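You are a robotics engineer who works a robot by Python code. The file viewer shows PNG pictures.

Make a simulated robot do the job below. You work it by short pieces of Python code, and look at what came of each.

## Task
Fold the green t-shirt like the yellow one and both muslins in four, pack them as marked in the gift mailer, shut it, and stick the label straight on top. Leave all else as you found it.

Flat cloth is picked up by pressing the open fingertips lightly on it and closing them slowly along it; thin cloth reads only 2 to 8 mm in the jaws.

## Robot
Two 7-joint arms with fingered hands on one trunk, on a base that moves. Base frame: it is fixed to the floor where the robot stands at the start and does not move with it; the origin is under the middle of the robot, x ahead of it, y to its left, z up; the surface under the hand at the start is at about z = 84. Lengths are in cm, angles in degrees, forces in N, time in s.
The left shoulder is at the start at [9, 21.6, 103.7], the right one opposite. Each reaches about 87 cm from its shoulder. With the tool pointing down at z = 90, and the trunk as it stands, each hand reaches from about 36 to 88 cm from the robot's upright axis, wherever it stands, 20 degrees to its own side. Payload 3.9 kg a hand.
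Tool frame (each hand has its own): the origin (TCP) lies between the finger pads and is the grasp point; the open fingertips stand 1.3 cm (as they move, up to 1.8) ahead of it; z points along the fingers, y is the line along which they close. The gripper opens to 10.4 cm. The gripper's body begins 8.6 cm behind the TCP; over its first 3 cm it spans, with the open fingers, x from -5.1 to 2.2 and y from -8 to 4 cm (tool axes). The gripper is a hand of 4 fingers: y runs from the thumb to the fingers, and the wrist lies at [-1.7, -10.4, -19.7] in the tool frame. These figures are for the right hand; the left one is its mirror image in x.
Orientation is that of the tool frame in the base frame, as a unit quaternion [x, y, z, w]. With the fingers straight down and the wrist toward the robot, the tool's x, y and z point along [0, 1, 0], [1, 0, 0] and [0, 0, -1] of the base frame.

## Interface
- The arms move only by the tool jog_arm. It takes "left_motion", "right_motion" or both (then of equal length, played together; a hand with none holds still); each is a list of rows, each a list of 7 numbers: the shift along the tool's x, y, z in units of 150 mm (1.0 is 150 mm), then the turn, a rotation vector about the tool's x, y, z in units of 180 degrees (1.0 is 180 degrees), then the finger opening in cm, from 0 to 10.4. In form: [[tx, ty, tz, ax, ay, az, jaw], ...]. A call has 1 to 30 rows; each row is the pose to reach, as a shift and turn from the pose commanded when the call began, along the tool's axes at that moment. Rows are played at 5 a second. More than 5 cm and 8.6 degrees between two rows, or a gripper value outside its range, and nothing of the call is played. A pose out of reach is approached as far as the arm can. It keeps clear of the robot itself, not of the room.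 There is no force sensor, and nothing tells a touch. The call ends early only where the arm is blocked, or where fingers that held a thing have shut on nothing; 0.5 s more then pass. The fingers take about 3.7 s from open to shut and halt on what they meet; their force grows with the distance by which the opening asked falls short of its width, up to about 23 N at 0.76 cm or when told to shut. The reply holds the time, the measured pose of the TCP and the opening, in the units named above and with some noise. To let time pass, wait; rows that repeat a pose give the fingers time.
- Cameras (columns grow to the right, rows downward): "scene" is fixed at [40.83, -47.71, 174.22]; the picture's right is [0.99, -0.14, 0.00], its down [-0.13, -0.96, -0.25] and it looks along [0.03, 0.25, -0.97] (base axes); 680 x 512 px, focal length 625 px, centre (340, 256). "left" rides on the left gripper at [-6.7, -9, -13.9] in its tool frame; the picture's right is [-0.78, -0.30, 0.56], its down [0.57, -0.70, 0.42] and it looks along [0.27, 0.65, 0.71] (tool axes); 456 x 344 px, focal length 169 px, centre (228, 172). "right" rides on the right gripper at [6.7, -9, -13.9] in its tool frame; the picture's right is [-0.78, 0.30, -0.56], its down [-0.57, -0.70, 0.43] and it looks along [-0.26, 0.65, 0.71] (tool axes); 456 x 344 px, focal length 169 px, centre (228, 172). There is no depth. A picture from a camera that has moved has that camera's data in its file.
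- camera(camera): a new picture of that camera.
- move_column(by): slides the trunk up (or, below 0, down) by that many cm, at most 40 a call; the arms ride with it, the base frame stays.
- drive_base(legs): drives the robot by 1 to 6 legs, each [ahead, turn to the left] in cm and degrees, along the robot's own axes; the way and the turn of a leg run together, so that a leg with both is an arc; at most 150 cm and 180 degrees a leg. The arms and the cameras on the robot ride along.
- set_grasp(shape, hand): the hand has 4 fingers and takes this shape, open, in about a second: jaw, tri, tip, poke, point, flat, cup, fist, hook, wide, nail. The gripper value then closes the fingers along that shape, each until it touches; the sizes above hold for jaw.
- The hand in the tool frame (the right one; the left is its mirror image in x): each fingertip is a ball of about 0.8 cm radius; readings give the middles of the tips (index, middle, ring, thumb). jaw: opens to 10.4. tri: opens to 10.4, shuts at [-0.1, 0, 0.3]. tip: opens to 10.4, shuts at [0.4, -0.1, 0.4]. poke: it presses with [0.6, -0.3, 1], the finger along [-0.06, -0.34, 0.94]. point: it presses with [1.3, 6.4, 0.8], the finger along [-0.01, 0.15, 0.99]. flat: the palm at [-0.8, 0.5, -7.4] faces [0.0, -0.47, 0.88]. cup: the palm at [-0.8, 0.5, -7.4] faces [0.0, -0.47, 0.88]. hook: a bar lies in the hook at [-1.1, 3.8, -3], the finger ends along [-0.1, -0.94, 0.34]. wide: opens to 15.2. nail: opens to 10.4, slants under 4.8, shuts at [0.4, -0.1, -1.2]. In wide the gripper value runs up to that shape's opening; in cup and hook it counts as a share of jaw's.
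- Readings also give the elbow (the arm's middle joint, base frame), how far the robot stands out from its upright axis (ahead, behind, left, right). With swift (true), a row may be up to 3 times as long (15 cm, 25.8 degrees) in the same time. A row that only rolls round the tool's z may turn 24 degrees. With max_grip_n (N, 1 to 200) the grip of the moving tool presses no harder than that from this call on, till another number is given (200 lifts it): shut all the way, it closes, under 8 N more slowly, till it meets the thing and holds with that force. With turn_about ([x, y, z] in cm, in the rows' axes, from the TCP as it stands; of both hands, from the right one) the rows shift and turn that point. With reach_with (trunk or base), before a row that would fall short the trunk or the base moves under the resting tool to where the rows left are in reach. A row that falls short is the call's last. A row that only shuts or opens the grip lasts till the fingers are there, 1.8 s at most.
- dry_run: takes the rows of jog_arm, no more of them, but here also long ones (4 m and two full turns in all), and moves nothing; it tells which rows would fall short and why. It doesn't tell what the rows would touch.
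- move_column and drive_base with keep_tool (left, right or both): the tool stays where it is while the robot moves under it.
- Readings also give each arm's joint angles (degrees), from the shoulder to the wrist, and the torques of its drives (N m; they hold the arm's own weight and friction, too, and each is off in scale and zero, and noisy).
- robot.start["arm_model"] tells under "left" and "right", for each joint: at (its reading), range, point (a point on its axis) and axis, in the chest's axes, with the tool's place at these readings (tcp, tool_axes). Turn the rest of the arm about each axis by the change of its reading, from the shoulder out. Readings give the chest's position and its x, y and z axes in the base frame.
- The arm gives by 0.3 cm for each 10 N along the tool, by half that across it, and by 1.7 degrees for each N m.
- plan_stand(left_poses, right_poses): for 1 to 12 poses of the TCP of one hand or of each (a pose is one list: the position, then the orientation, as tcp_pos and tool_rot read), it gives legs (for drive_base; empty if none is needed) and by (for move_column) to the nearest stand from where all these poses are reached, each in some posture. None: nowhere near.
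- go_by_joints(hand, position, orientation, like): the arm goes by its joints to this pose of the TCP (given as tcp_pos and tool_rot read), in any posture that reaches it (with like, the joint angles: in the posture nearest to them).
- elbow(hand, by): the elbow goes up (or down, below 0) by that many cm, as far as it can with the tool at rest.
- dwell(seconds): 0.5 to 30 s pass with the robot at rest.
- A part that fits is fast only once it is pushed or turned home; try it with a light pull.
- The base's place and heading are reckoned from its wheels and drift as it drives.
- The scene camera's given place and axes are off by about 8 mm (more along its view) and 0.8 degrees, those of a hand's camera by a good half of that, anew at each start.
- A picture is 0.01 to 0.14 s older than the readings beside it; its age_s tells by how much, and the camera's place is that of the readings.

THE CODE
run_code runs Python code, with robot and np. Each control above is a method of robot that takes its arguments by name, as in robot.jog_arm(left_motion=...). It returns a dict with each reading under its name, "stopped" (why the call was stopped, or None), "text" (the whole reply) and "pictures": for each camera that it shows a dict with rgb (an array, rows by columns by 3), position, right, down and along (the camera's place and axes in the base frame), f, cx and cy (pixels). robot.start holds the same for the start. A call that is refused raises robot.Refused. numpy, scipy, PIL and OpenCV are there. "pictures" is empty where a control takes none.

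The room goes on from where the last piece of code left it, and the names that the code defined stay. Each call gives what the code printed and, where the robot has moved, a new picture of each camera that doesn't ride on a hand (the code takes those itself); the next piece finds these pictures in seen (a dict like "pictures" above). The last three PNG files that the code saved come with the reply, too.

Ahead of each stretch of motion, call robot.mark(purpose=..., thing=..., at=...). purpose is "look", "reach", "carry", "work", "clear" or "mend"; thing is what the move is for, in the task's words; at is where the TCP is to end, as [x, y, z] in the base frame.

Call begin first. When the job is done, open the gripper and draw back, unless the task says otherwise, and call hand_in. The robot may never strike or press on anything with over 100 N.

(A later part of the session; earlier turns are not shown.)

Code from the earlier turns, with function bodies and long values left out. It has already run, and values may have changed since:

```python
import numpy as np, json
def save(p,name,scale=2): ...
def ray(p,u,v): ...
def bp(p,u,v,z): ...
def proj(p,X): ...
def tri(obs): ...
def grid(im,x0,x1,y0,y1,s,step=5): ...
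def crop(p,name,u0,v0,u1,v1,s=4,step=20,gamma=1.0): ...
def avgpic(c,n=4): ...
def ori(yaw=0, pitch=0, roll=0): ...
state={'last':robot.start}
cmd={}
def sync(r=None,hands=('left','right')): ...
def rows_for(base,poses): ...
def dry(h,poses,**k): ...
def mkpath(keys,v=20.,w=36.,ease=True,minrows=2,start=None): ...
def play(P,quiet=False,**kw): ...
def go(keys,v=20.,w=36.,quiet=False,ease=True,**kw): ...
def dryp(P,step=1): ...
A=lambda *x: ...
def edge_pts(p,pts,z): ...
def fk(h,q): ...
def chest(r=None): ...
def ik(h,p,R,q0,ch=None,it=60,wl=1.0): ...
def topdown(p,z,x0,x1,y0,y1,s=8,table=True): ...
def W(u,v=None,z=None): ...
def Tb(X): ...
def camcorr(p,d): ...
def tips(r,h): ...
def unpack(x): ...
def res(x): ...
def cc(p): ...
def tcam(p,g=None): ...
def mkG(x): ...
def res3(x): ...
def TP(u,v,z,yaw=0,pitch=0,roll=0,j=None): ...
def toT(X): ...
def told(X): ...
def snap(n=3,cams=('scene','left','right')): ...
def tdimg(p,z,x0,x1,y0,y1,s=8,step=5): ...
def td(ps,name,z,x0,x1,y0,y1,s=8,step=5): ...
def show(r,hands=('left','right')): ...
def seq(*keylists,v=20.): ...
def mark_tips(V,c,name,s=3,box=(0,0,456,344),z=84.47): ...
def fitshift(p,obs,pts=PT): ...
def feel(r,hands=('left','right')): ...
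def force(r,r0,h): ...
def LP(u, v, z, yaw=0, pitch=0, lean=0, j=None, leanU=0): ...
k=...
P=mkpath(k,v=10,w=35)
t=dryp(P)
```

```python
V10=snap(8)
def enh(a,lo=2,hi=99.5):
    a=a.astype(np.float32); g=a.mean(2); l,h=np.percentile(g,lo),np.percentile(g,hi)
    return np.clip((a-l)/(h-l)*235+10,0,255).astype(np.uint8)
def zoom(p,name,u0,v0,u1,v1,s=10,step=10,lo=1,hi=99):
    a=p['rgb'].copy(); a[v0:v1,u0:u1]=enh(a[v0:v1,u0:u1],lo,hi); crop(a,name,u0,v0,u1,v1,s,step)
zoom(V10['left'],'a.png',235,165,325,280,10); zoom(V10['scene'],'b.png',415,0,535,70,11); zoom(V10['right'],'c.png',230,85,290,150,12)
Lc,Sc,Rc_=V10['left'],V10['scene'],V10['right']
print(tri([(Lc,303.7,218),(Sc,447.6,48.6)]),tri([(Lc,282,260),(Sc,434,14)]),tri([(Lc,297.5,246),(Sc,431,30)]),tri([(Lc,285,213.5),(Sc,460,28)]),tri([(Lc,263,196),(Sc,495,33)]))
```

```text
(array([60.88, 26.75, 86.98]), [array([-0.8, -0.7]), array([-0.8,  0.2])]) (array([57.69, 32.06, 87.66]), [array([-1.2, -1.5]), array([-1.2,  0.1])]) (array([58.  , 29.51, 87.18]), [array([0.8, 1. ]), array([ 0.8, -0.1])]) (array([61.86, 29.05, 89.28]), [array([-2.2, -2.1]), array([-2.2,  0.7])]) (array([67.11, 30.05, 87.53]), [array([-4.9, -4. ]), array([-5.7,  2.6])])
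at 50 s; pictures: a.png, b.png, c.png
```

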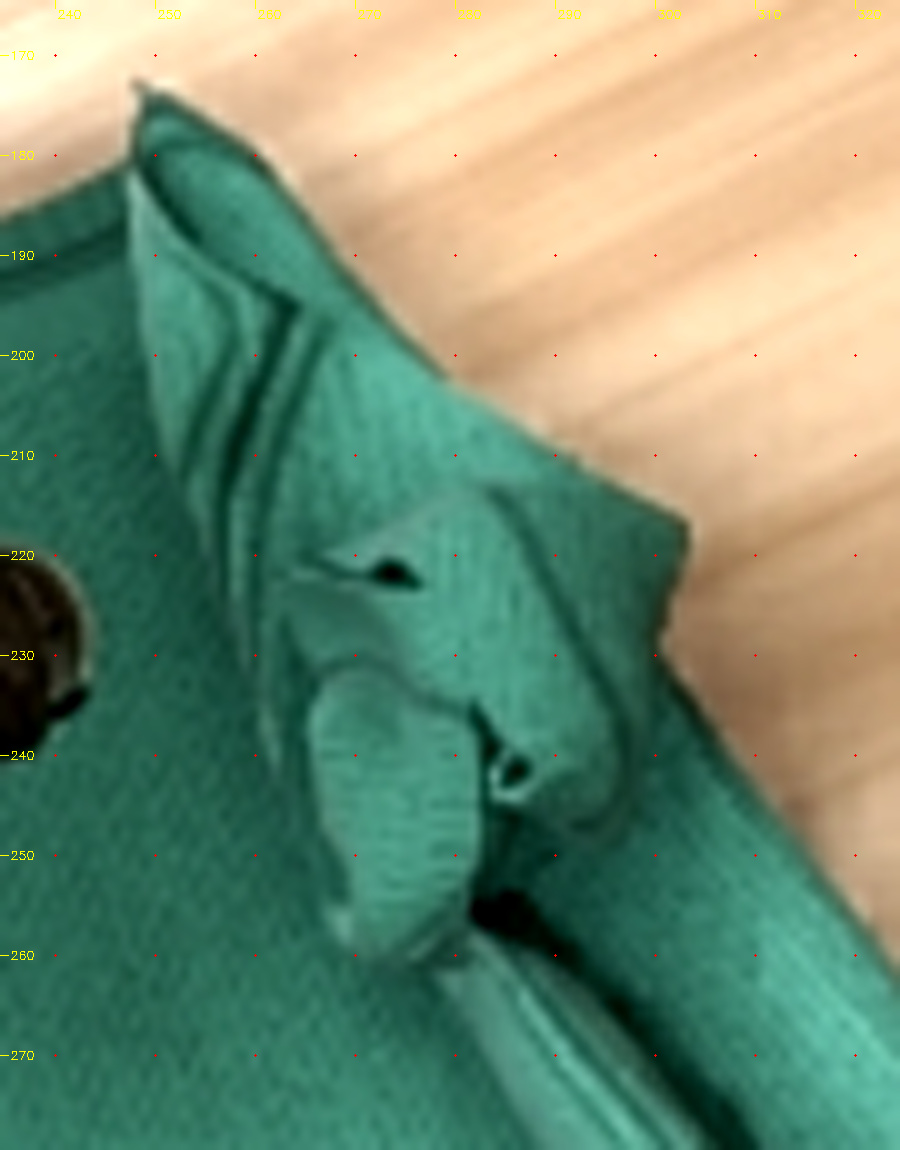

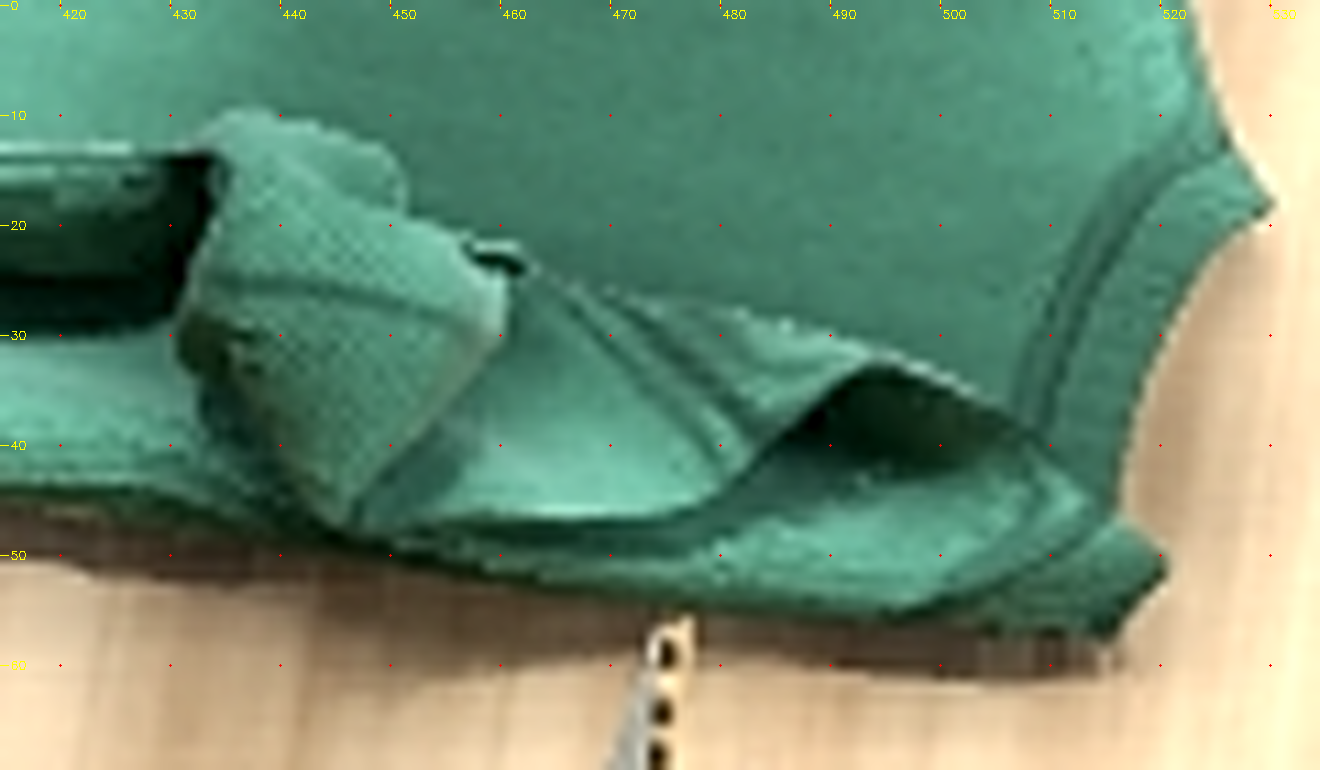

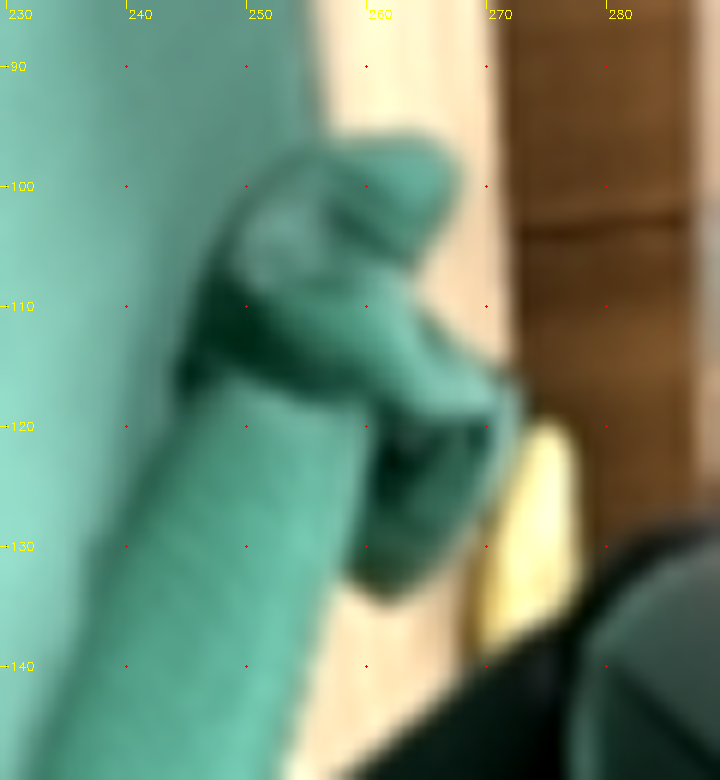

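```python
print('collar tip',tri([(Lc,248.3,172.5),(Sc,521.2,51.5)]))
print('stitch far',tri([(Lc,283,213.3),(Sc,460,29.5)]),tri([(Lc,283,213.3),(Sc,460,29.5),(Rc_,273,117)]))
print('stitch near',tri([(Lc,296.5,244),(Sc,432.5,25.5)]))
print('hole',tri([(Lc,273.5,222),(Sc,460,23.5)]))
print('outer',tri([(Lc,303.5,217.5),(Sc,447,48)]),tri([(Lc,303.5,217.5),(Sc,447,48),(Rc_,262,135)]))
print('armhole top',tri([(Lc,264,195.5),(Sc,483.5,40.5)]))
robot.mark(purpose='reach',thing='green t-shirt, right cuff',at=told([60.5,29.5,88.6]))
r=robot.set_grasp(shape='tip',hand='left'); state['last']=r; cmd['left']=(cmd['left'][0],cmd['left'][1],10.4); show(r); print(r['left_fingertips'])
```

```text
collar tip (array([72.79, 29.34, 85.92]), [array([0.1, 0. ]), array([ 0.1, -0. ])])
stitch far (array([62.04, 29.12, 88.88]), [array([-1.5, -1.3]), array([-1.5,  0.5])]) (array([62.25, 29.46, 88.32]), [array([-4.5,  0.4]), array([-0.5,  1. ]), array([0.6, 2.4])])
stitch near (array([58.04, 29.66, 88.16]), [array([0.7, 0.8]), array([ 0.7, -0.1])])
hole (array([61.91, 30.67, 88.2 ]), [array([-1.6, -1.6]), array([-1.7,  0.5])])
outer (array([60.82, 26.76, 87.13]), [array([-0.3, -0.3]), array([-0.3,  0.1])]) (array([60.95, 26.92, 86.4 ]), [array([-2.2,  1.7]), array([-0.2,  2. ]), array([1.5, 0.4])])
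armhole top (array([66.45, 29.46, 86.9 ]), [array([0.2, 0.1]), array([ 0.2, -0.1])])
left tcp [62.98 34.94 95.09] err [-0.02 -0.06  0.09] rot [-0.   0.2 -0.1] gap 10.37 elbow [ 30.  68. 122.] q [89.7, 56.7, -93.1, 82.6, -93.8, 33.4, -126.6]
right tcp [41.82 30.74 86.27] err [ 0.02 -0.06 -0.03] rot [-0.1  0.1  0.1] gap 0.51 elbow [ 34.  13. 122.] q [100.8, 17.5, -109.6, 112.4, 64.0, -100.8, 105.1]
t 51.1 stopped None chest [ -3.43  30.18 115.92]
[[-1.18, 5.78, 0.29], [1.09, -0.32, -4.32], [2.98, -0.82, -4.89], [-0.06, -5.99, 0.12]]
at 51 s; pictures: scene
```

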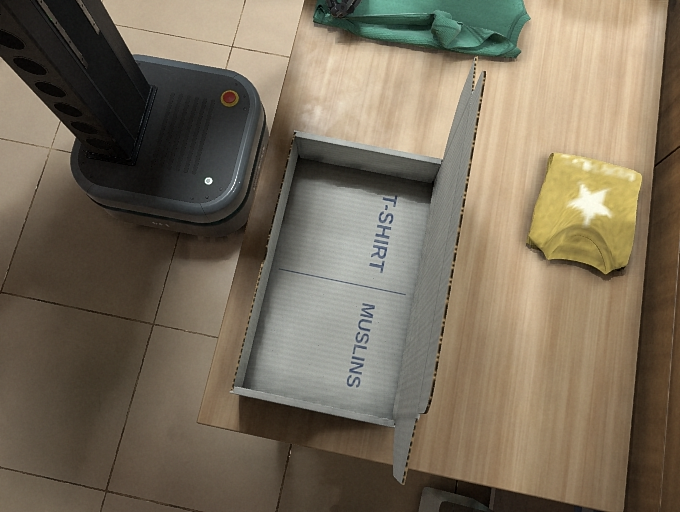

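```python
k=[dict(left=LP(60.3,30.5,92.5,0,0,3,6.5),t=1.4),dict(left=LP(60.0,29.8,88.1,0,0,0,5.2),v=6)]
P=mkpath(k,v=10,w=35); t=dryp(P); print(len(P['left']),t)
if t.startswith('every'):
    r=play(P)
    V11=snap(2)
    zoom(V11['left'],'a.png',170,140,300,280,7)
    robot.mark(purpose='mend',thing='green t-shirt, right cuff',at=told([60,29.8,88.1]))
    r=go([dict(left=LP(60.0,29.8,88.0,0,0,0,0),t=2.0),dict(left=(None,None,0),t=0.4)],ease=False,quiet=True); feel(r,['left'])
    V12=snap(2); zoom(V12['left'],'b.png',170,140,300,280,7); zoom(V12['right'],'c.png',200,50,320,160,8)
```

```text
13 every row is in reach
left fingertips at the last pose, as now bent (base frame): [[71.8, 5.3, 87.8], [66.8, 9.5, 92.4], [67.0, 11.5, 93.0], [61.1, 10.4, 88.0]]
left tcp [60.04 29.71 88.12] err [ 0.04 -0.09  0.02] rot [-0.1 -0.2  0.1] gap 4.42 elbow [ 33.  58. 123.] q [96.9, 36.6, -100.7, 78.2, -110.7, 52.0, -105.3]
t 54.2 stopped None chest [ -3.42  30.17 115.92]
left z 88.02 err 0.02 rot [-0.1 -0.2  0.1] gap 0.54 [[-0.72, 0.51, 0.14], [1.08, -0.2, -5.73], [2.97, -0.54, -6.45], [0.29, -0.64, 0.08]] [17.22, 4.36, 6.2, -1.91, 0.23, -0.36, 0.0]
at 59 s; pictures: scene, a.png, b.png, c.png
```

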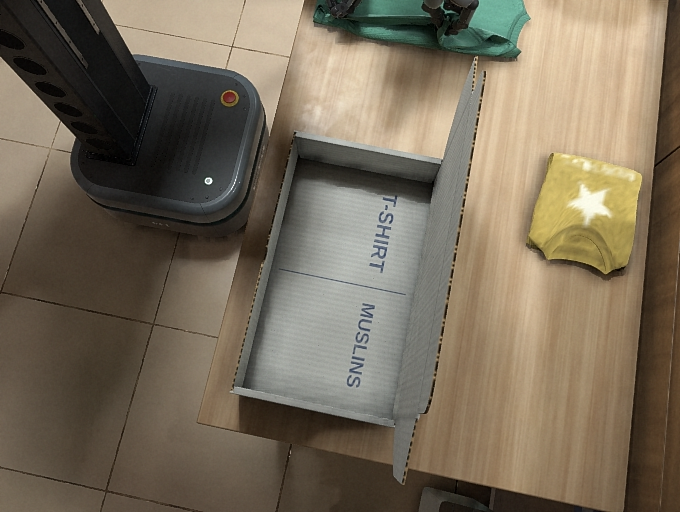

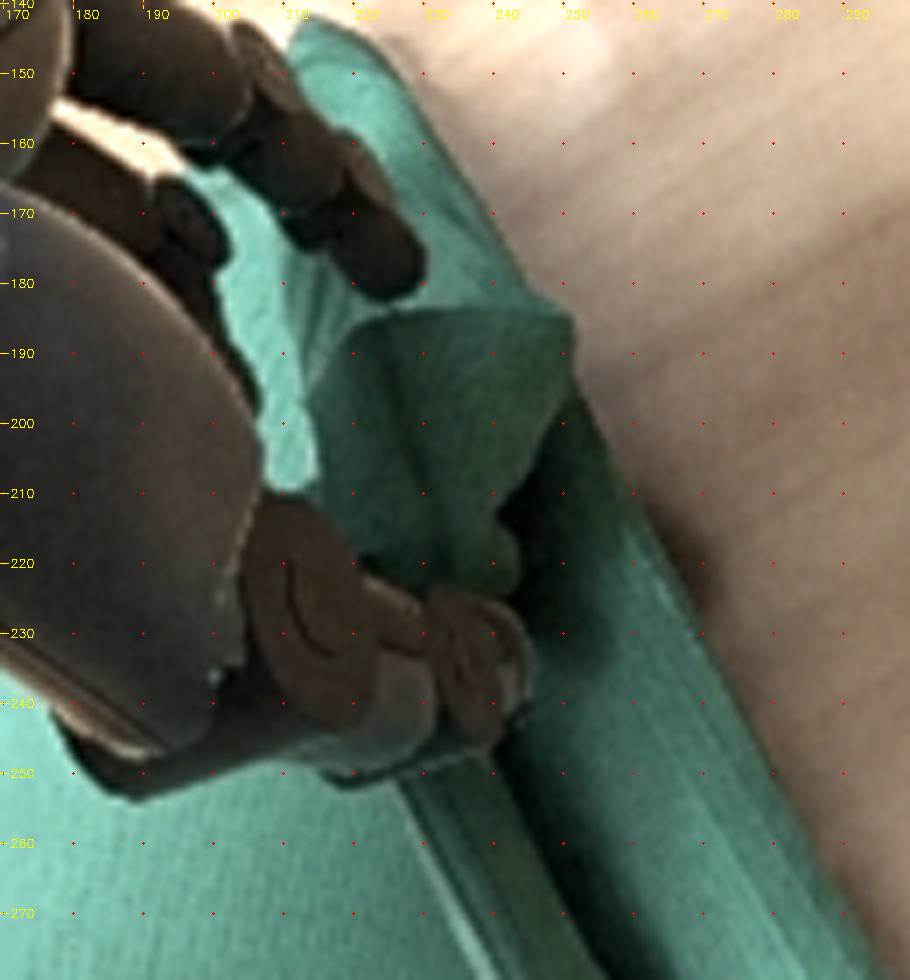

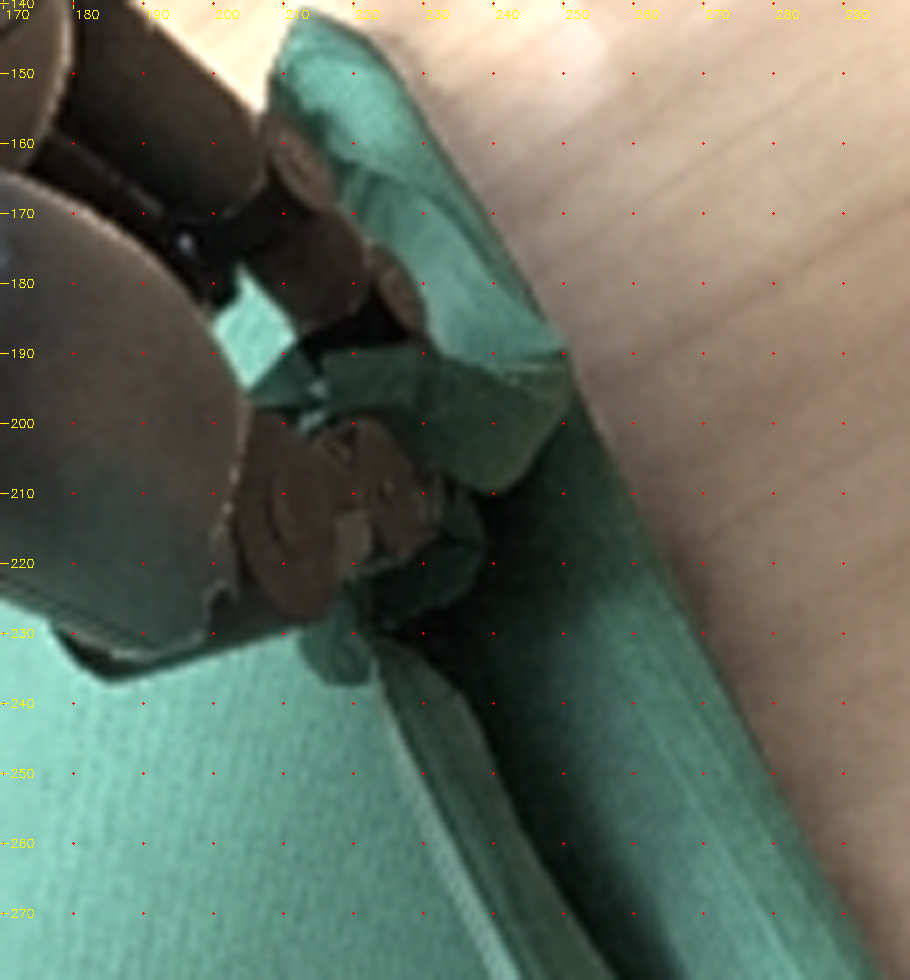

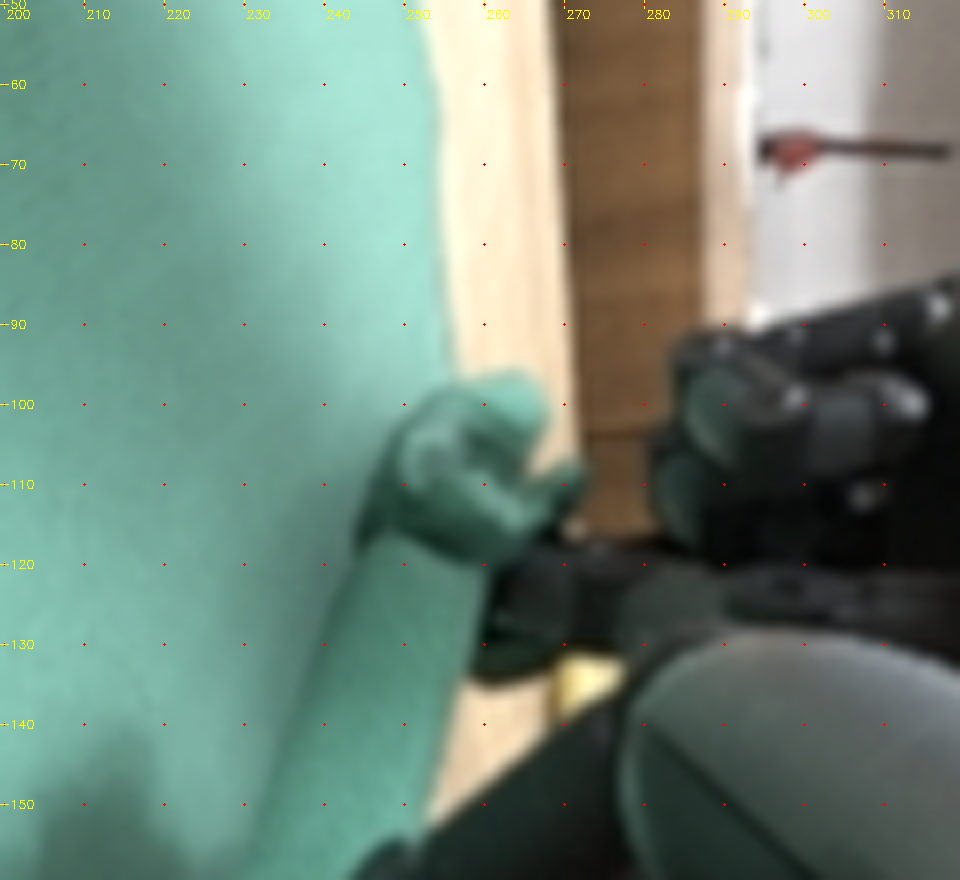

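```python
k=[dict(left=LP(61.5,27.5,92.5,0,0,0,0),right=LP(41.8,29.3,87.2,0,1,35,0)),dict(left=LP(62.5,25.3,95.3,0,0,0,0),right=LP(41.9,27.2,87.7,0,1,30,0))]
P=mkpath(k,v=8,w=30); t=dryp(P); print(len(P['left']),t)
if t.startswith('every'):
    robot.mark(purpose='work',thing='green t-shirt, fold the right sleeve in',at=told([62.5,25.3,95.3]))
    r=play(P)
    V9=snap(2)
    crop(V9['left'],'a.png',0,0,456,344,3,gamma=0.8);crop(V9['scene'],'b.png',280,0,560,150,5);crop(V9['right'],'c.png',0,0,456,344,3,gamma=0.8)
```

```text
8 every row is in reach
left fingertips at the last pose, as now bent (base frame): [[67.8, 2.5, 95.1], [67.8, 4.4, 101.0], [68.1, 6.3, 101.7], [67.1, 3.8, 95.2]]
right fingertips at the last pose, as now bent (base frame): [[50.1, 12.0, 87.0], [49.6, 10.4, 87.9], [48.4, 9.3, 89.2], [48.5, 12.0, 87.7]]
left tcp [62.49 25.24 95.32] err [-0.01 -0.06  0.02] rot [-0.1 -0.2  0.1] gap 0.53 elbow [ 34.  54. 124.] q [101.1, 31.1, -95.4, 67.7, -102.8, 57.8, -114.4]
right tcp [41.95 27.19 87.78] err [ 0.05 -0.01  0.08] rot [ 0.1 -0.2  0.1] gap 0.51 elbow [ 34.   6. 124.] q [100.8, 32.0, -110.0, 125.0, 57.3, -94.8, 108.9]
t 60.8 stopped None chest [ -3.42  30.19 115.92]
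at 62 s; pictures: scene, a.png, b.png, c.png
```

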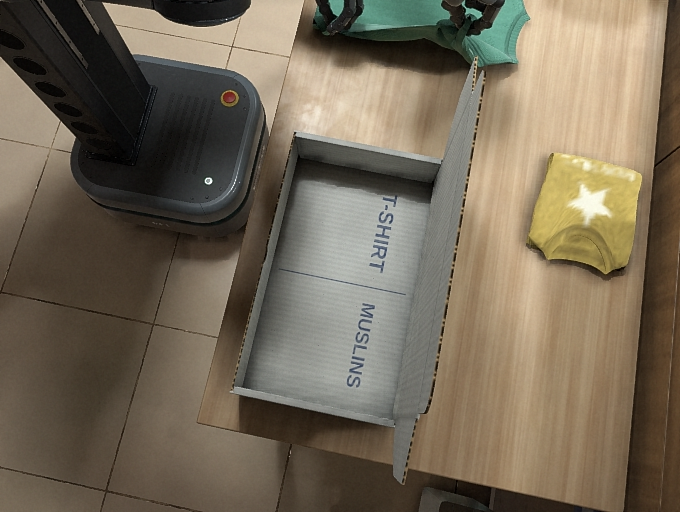

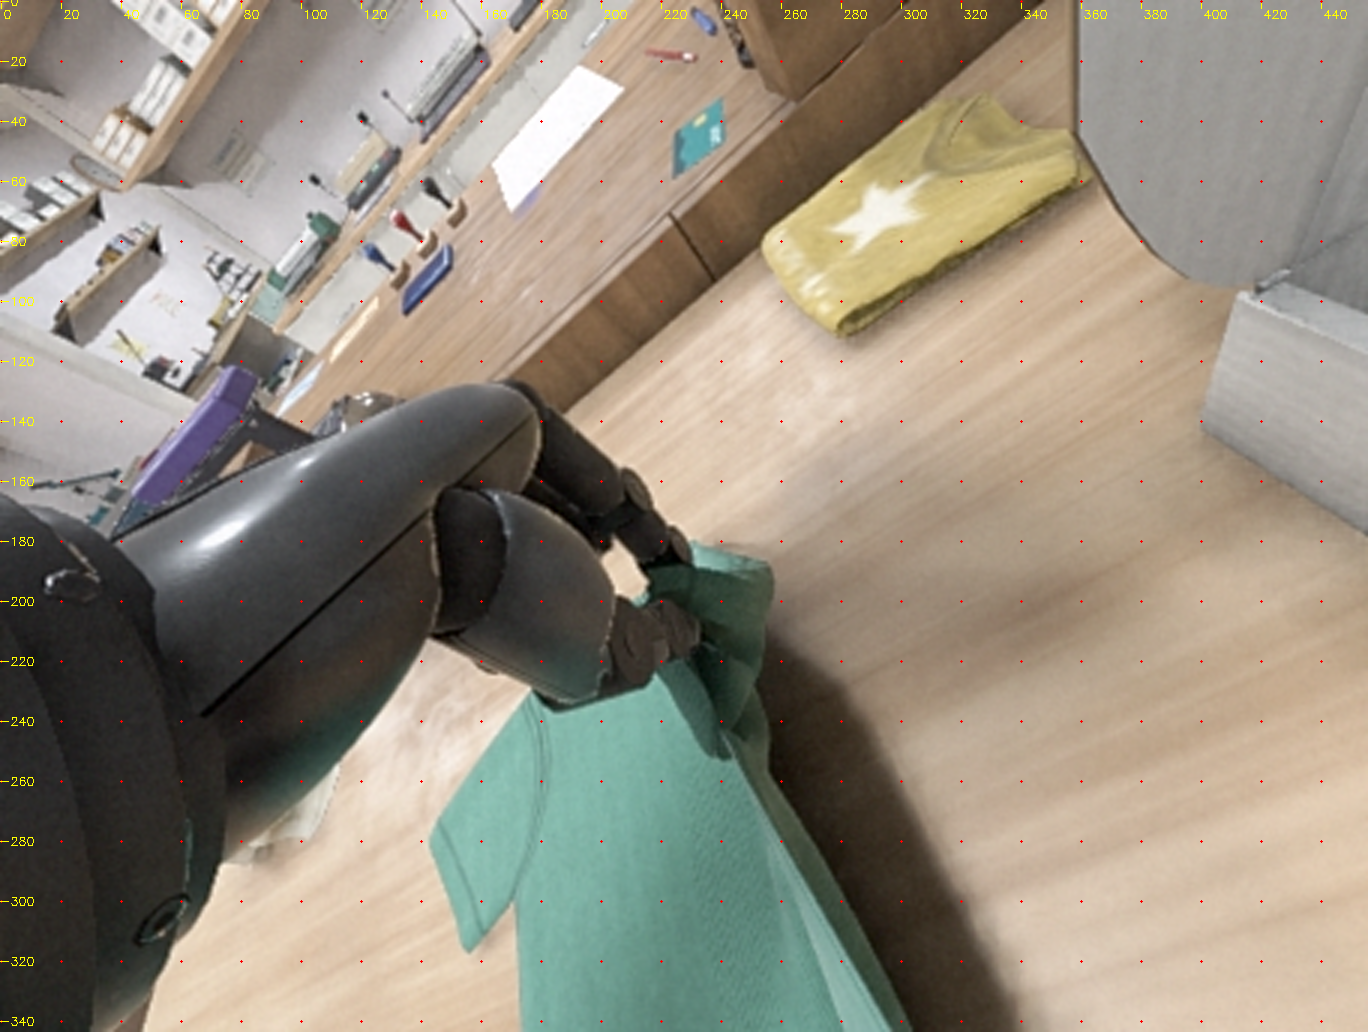

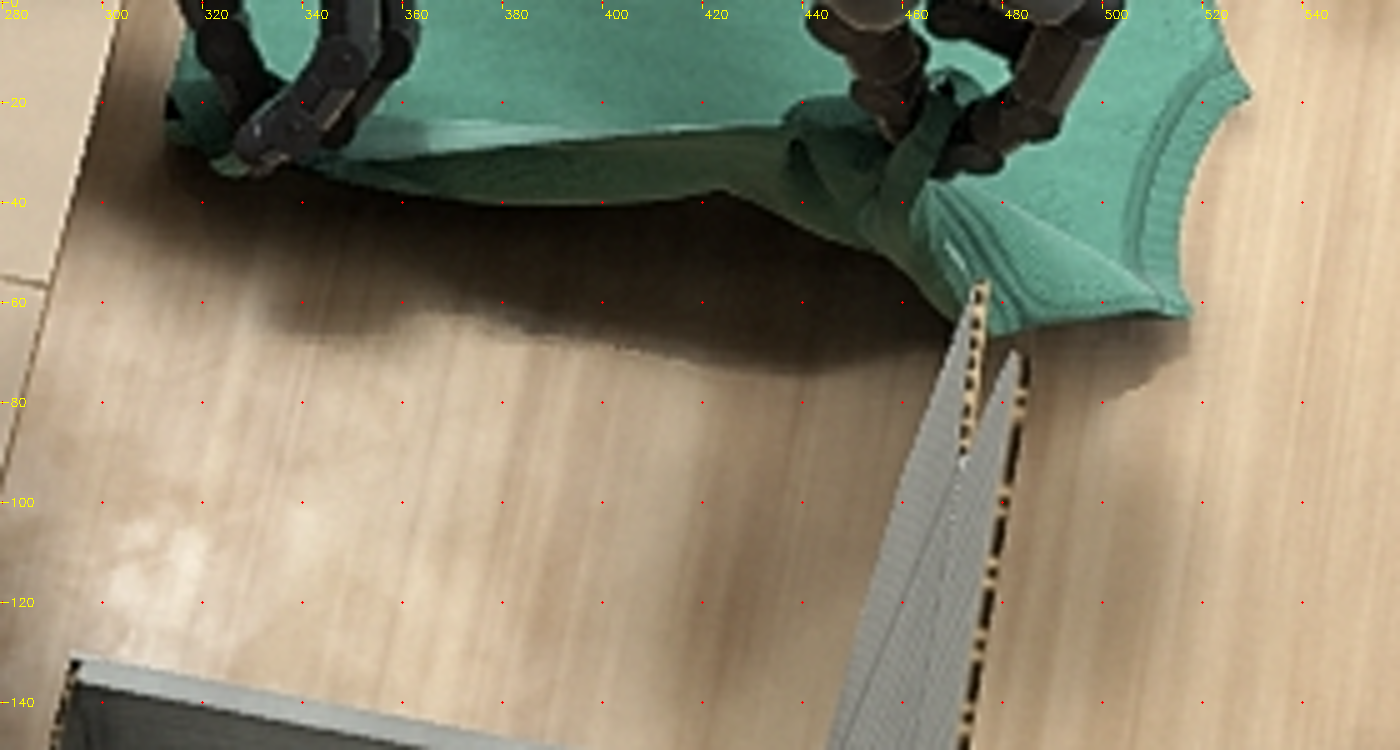

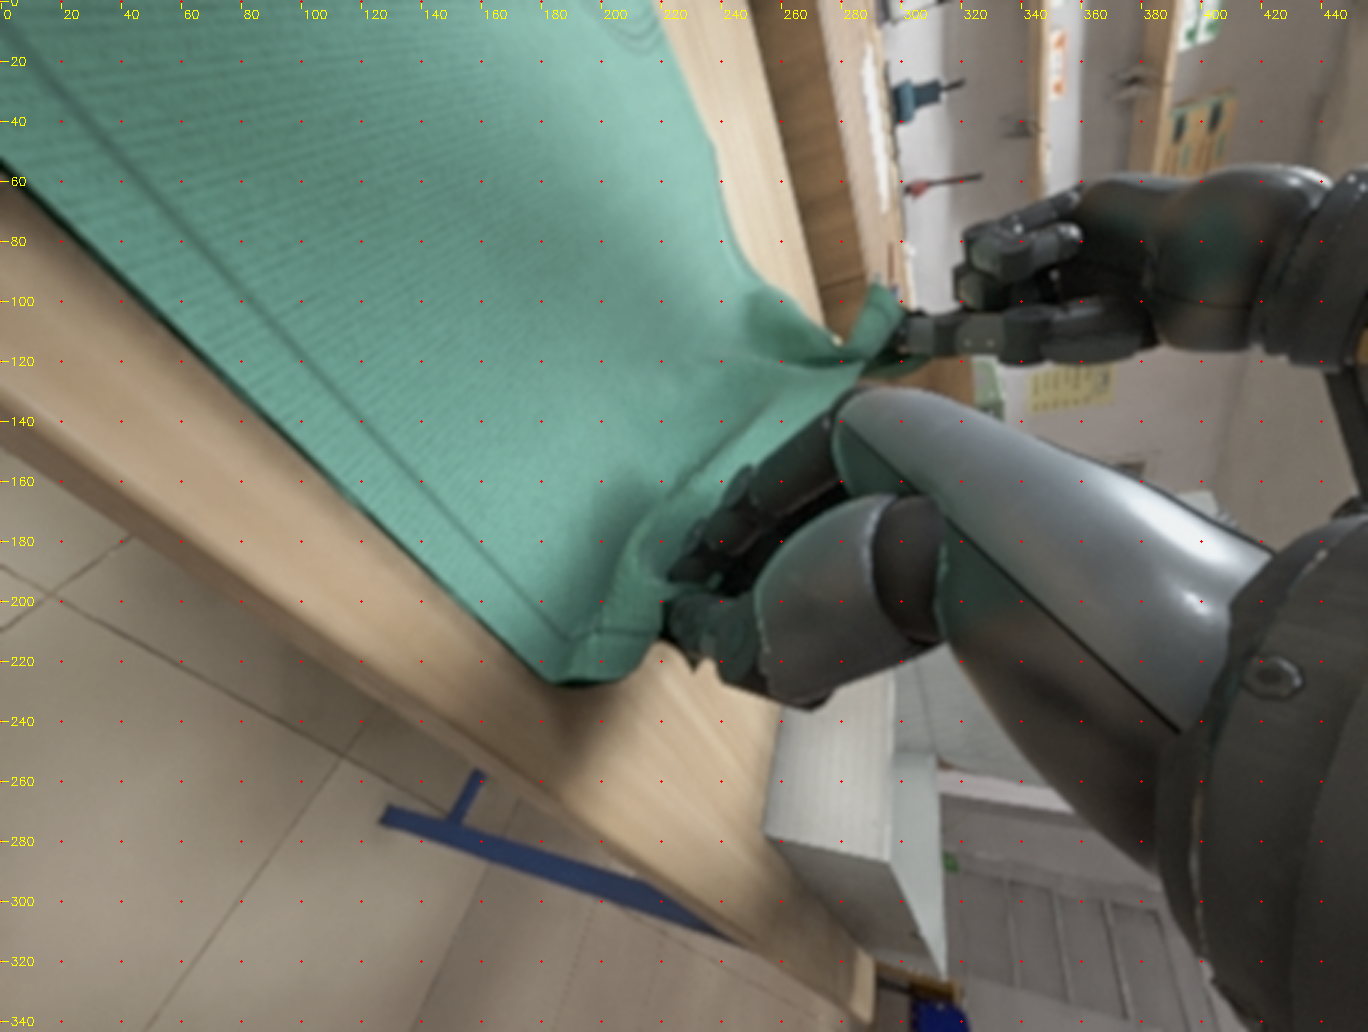

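```python
k=[dict(left=LP(62.5,24.3,92.4,0,0,0,0),right=LP(41.9,26.2,87.2,0,1,28,0)),
   dict(left=LP(62.3,29,91.0,0,0,12,0),right=LP(41.9,28.3,87.2,0,1,35,0)),
   dict(left=LP(62.0,33.8,86.8,0,0,25,0),right=LP(41.8,30.0,86.2,0,1,40,0))]
P=mkpath(k,v=8,w=30); t=dryp(P); print(len(P['left']),t)
if t.startswith('every'):
    robot.mark(purpose='work',thing='green t-shirt, fold the right side in',at=told([62,33.8,86.8]))
    r=play(P)
    V9=snap(2)
    crop(V9['left'],'a.png',0,0,456,344,3,gamma=0.8);crop(V9['scene'],'b.png',280,0,560,150,5);td([V9['scene'],V9['left']],'c.png',85,32,82,10,60,14)
```

```text
11 every row is in reach
left fingertips at the last pose, as now bent (base frame): [[70.1, 10.7, 86.9], [70.9, 14.8, 91.5], [71.3, 16.8, 91.4], [69.5, 11.9, 86.6]]
right fingertips at the last pose, as now bent (base frame): [[50.9, 14.5, 85.4], [50.4, 13.1, 86.6], [49.4, 12.2, 88.2], [49.4, 14.7, 86.2]]
left tcp [61.95 33.74 86.9 ] err [-0.05 -0.06  0.1 ] rot [0.  0.1 0.1] gap 0.54 elbow [ 31.  67. 118.] q [82.3, 51.7, -94.5, 80.2, -102.7, 26.7, -114.2]
right tcp [41.8  29.87 86.22] err [ 0.   -0.13  0.02] rot [ 0.   0.1 -0.3] gap 0.51 elbow [ 34.  12. 122.] q [100.1, 19.0, -110.0, 113.7, 62.9, -100.7, 105.0]
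t 64.2 stopped None chest [ -3.46  30.17 116.03]
at 65 s; pictures: scene, a.png, b.png, c.png
```

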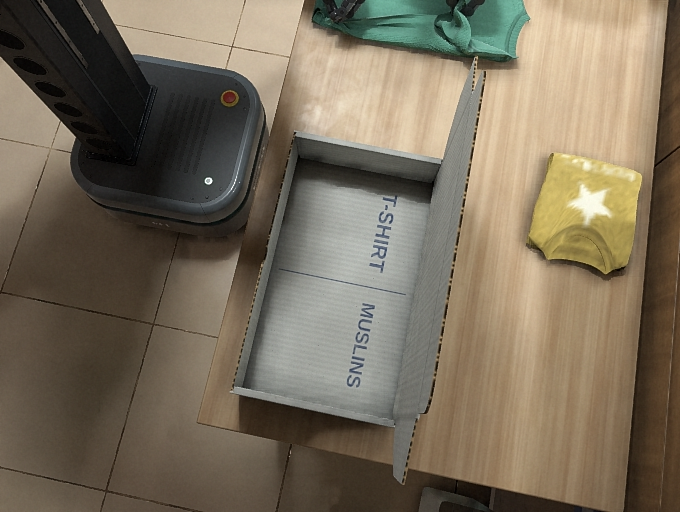

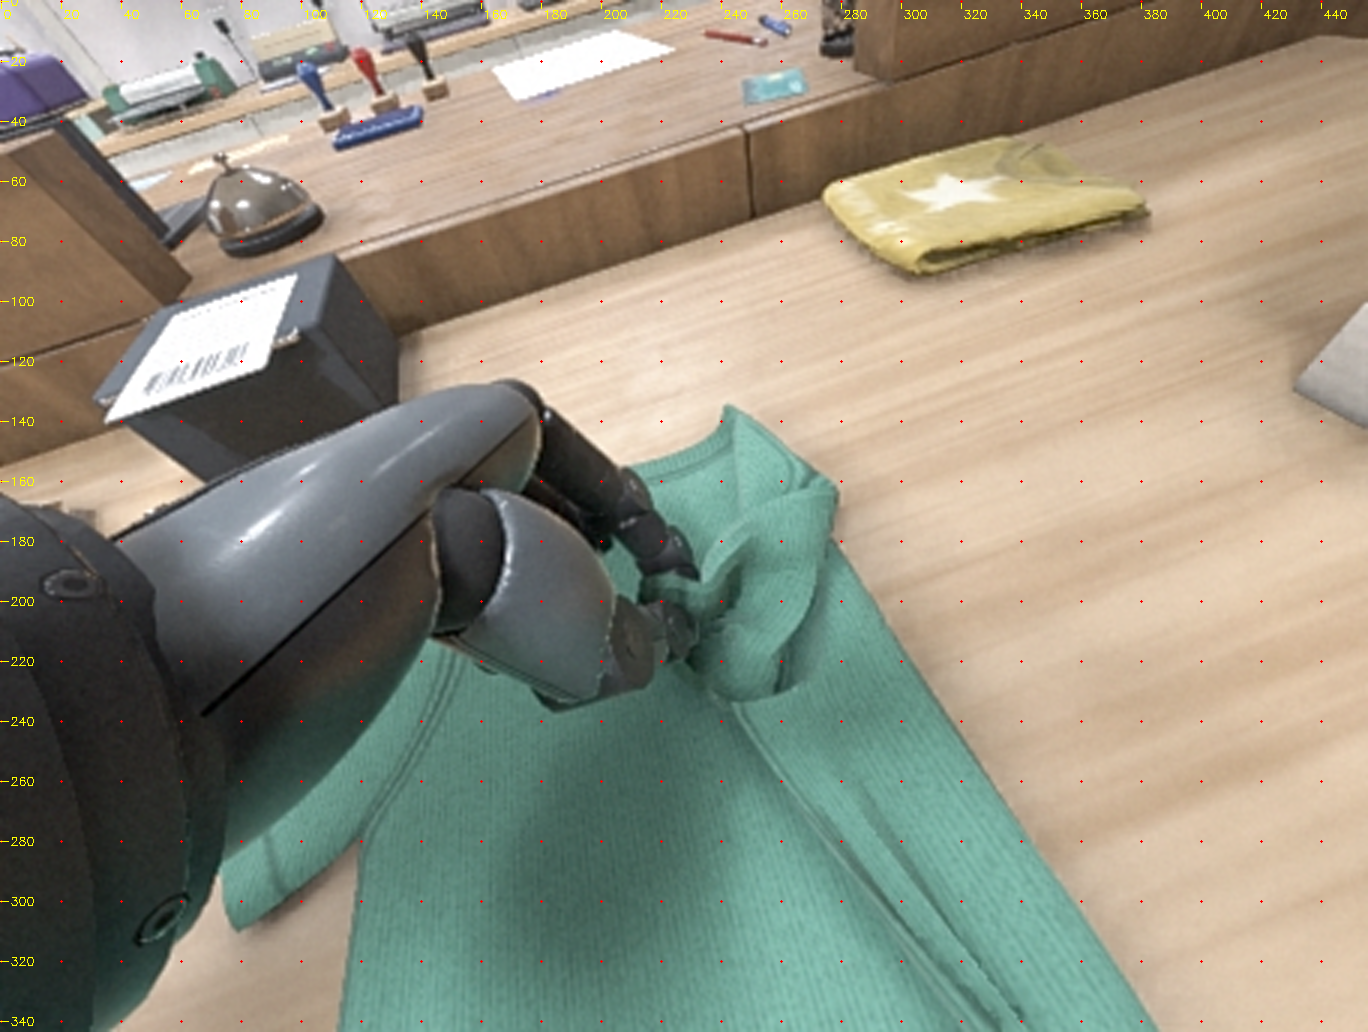

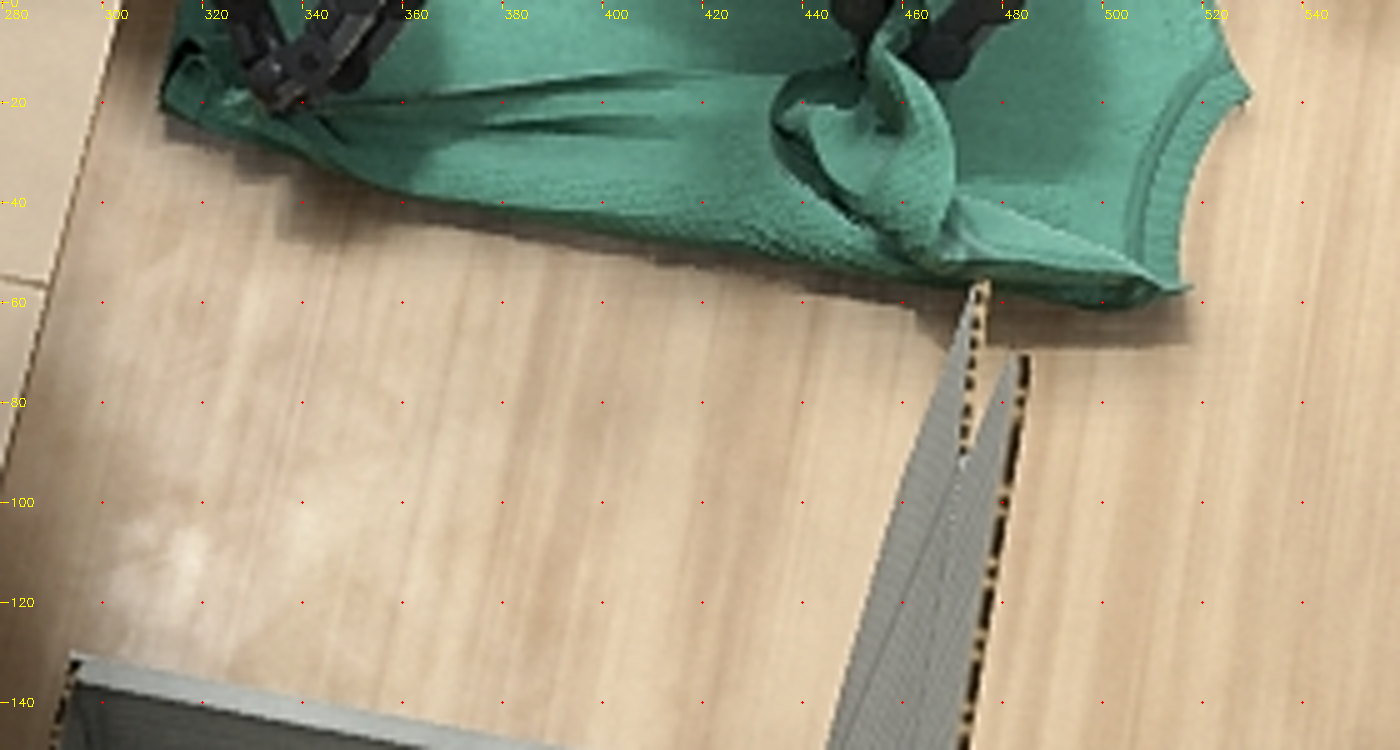

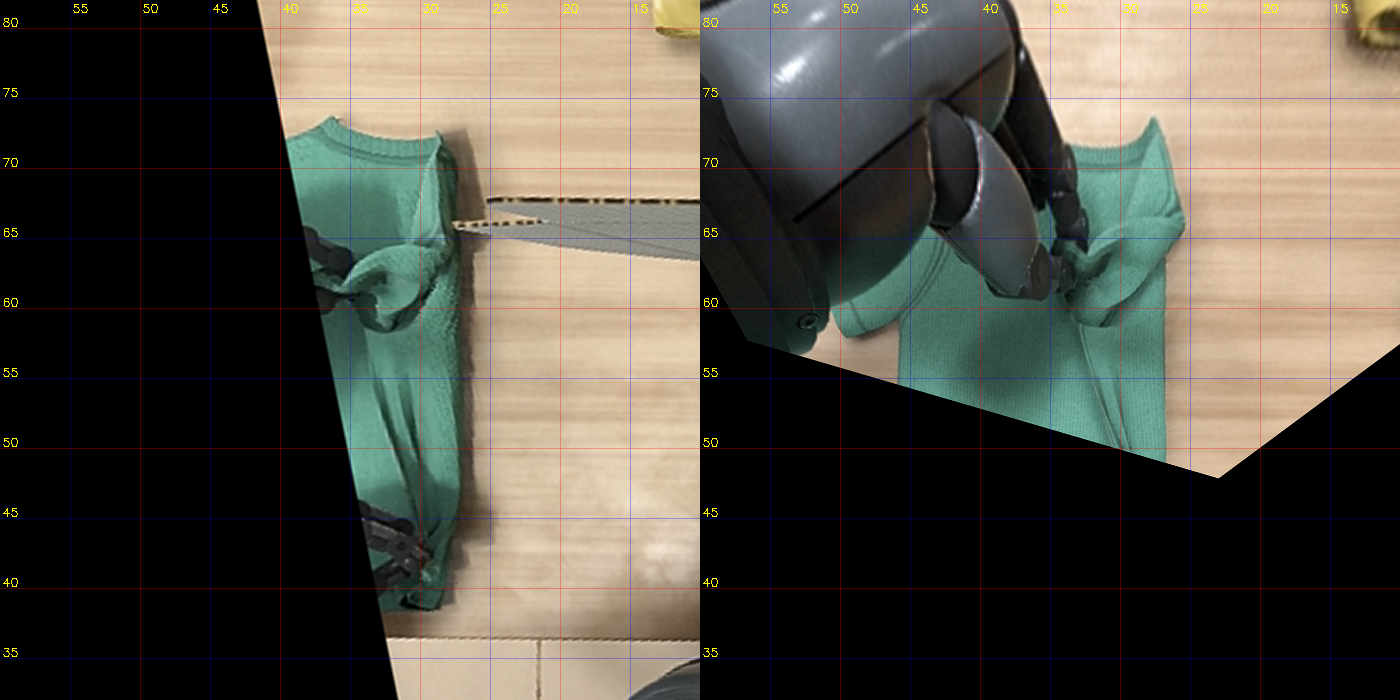

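```python
k=[dict(left=LP(60.8,37.3,86.6,0,0,25,0))]
robot.mark(purpose='work',thing='green t-shirt, lay the right sleeve flat',at=told([60.8,37.3,86.6]))
r=go(k,v=6)
V9=snap(2)
zoom(V9['left'],'a.png',180,110,380,300,6);crop(V9['scene'],'b.png',280,0,560,150,5);td([V9['scene'],V9['left']],'c.png',85,32,82,10,60,14)
```

```text
left tcp [60.77 37.24 86.67] err [-0.03 -0.06  0.07] rot [0.  0.1 0.1] gap 0.54 elbow [ 29.  69. 119.] q [82.1, 57.7, -96.6, 84.6, -101.0, 24.2, -116.5]
t 65.8 stopped None chest [ -3.44  30.19 115.98]
at 66 s; pictures: scene, a.png, b.png, c.png
```

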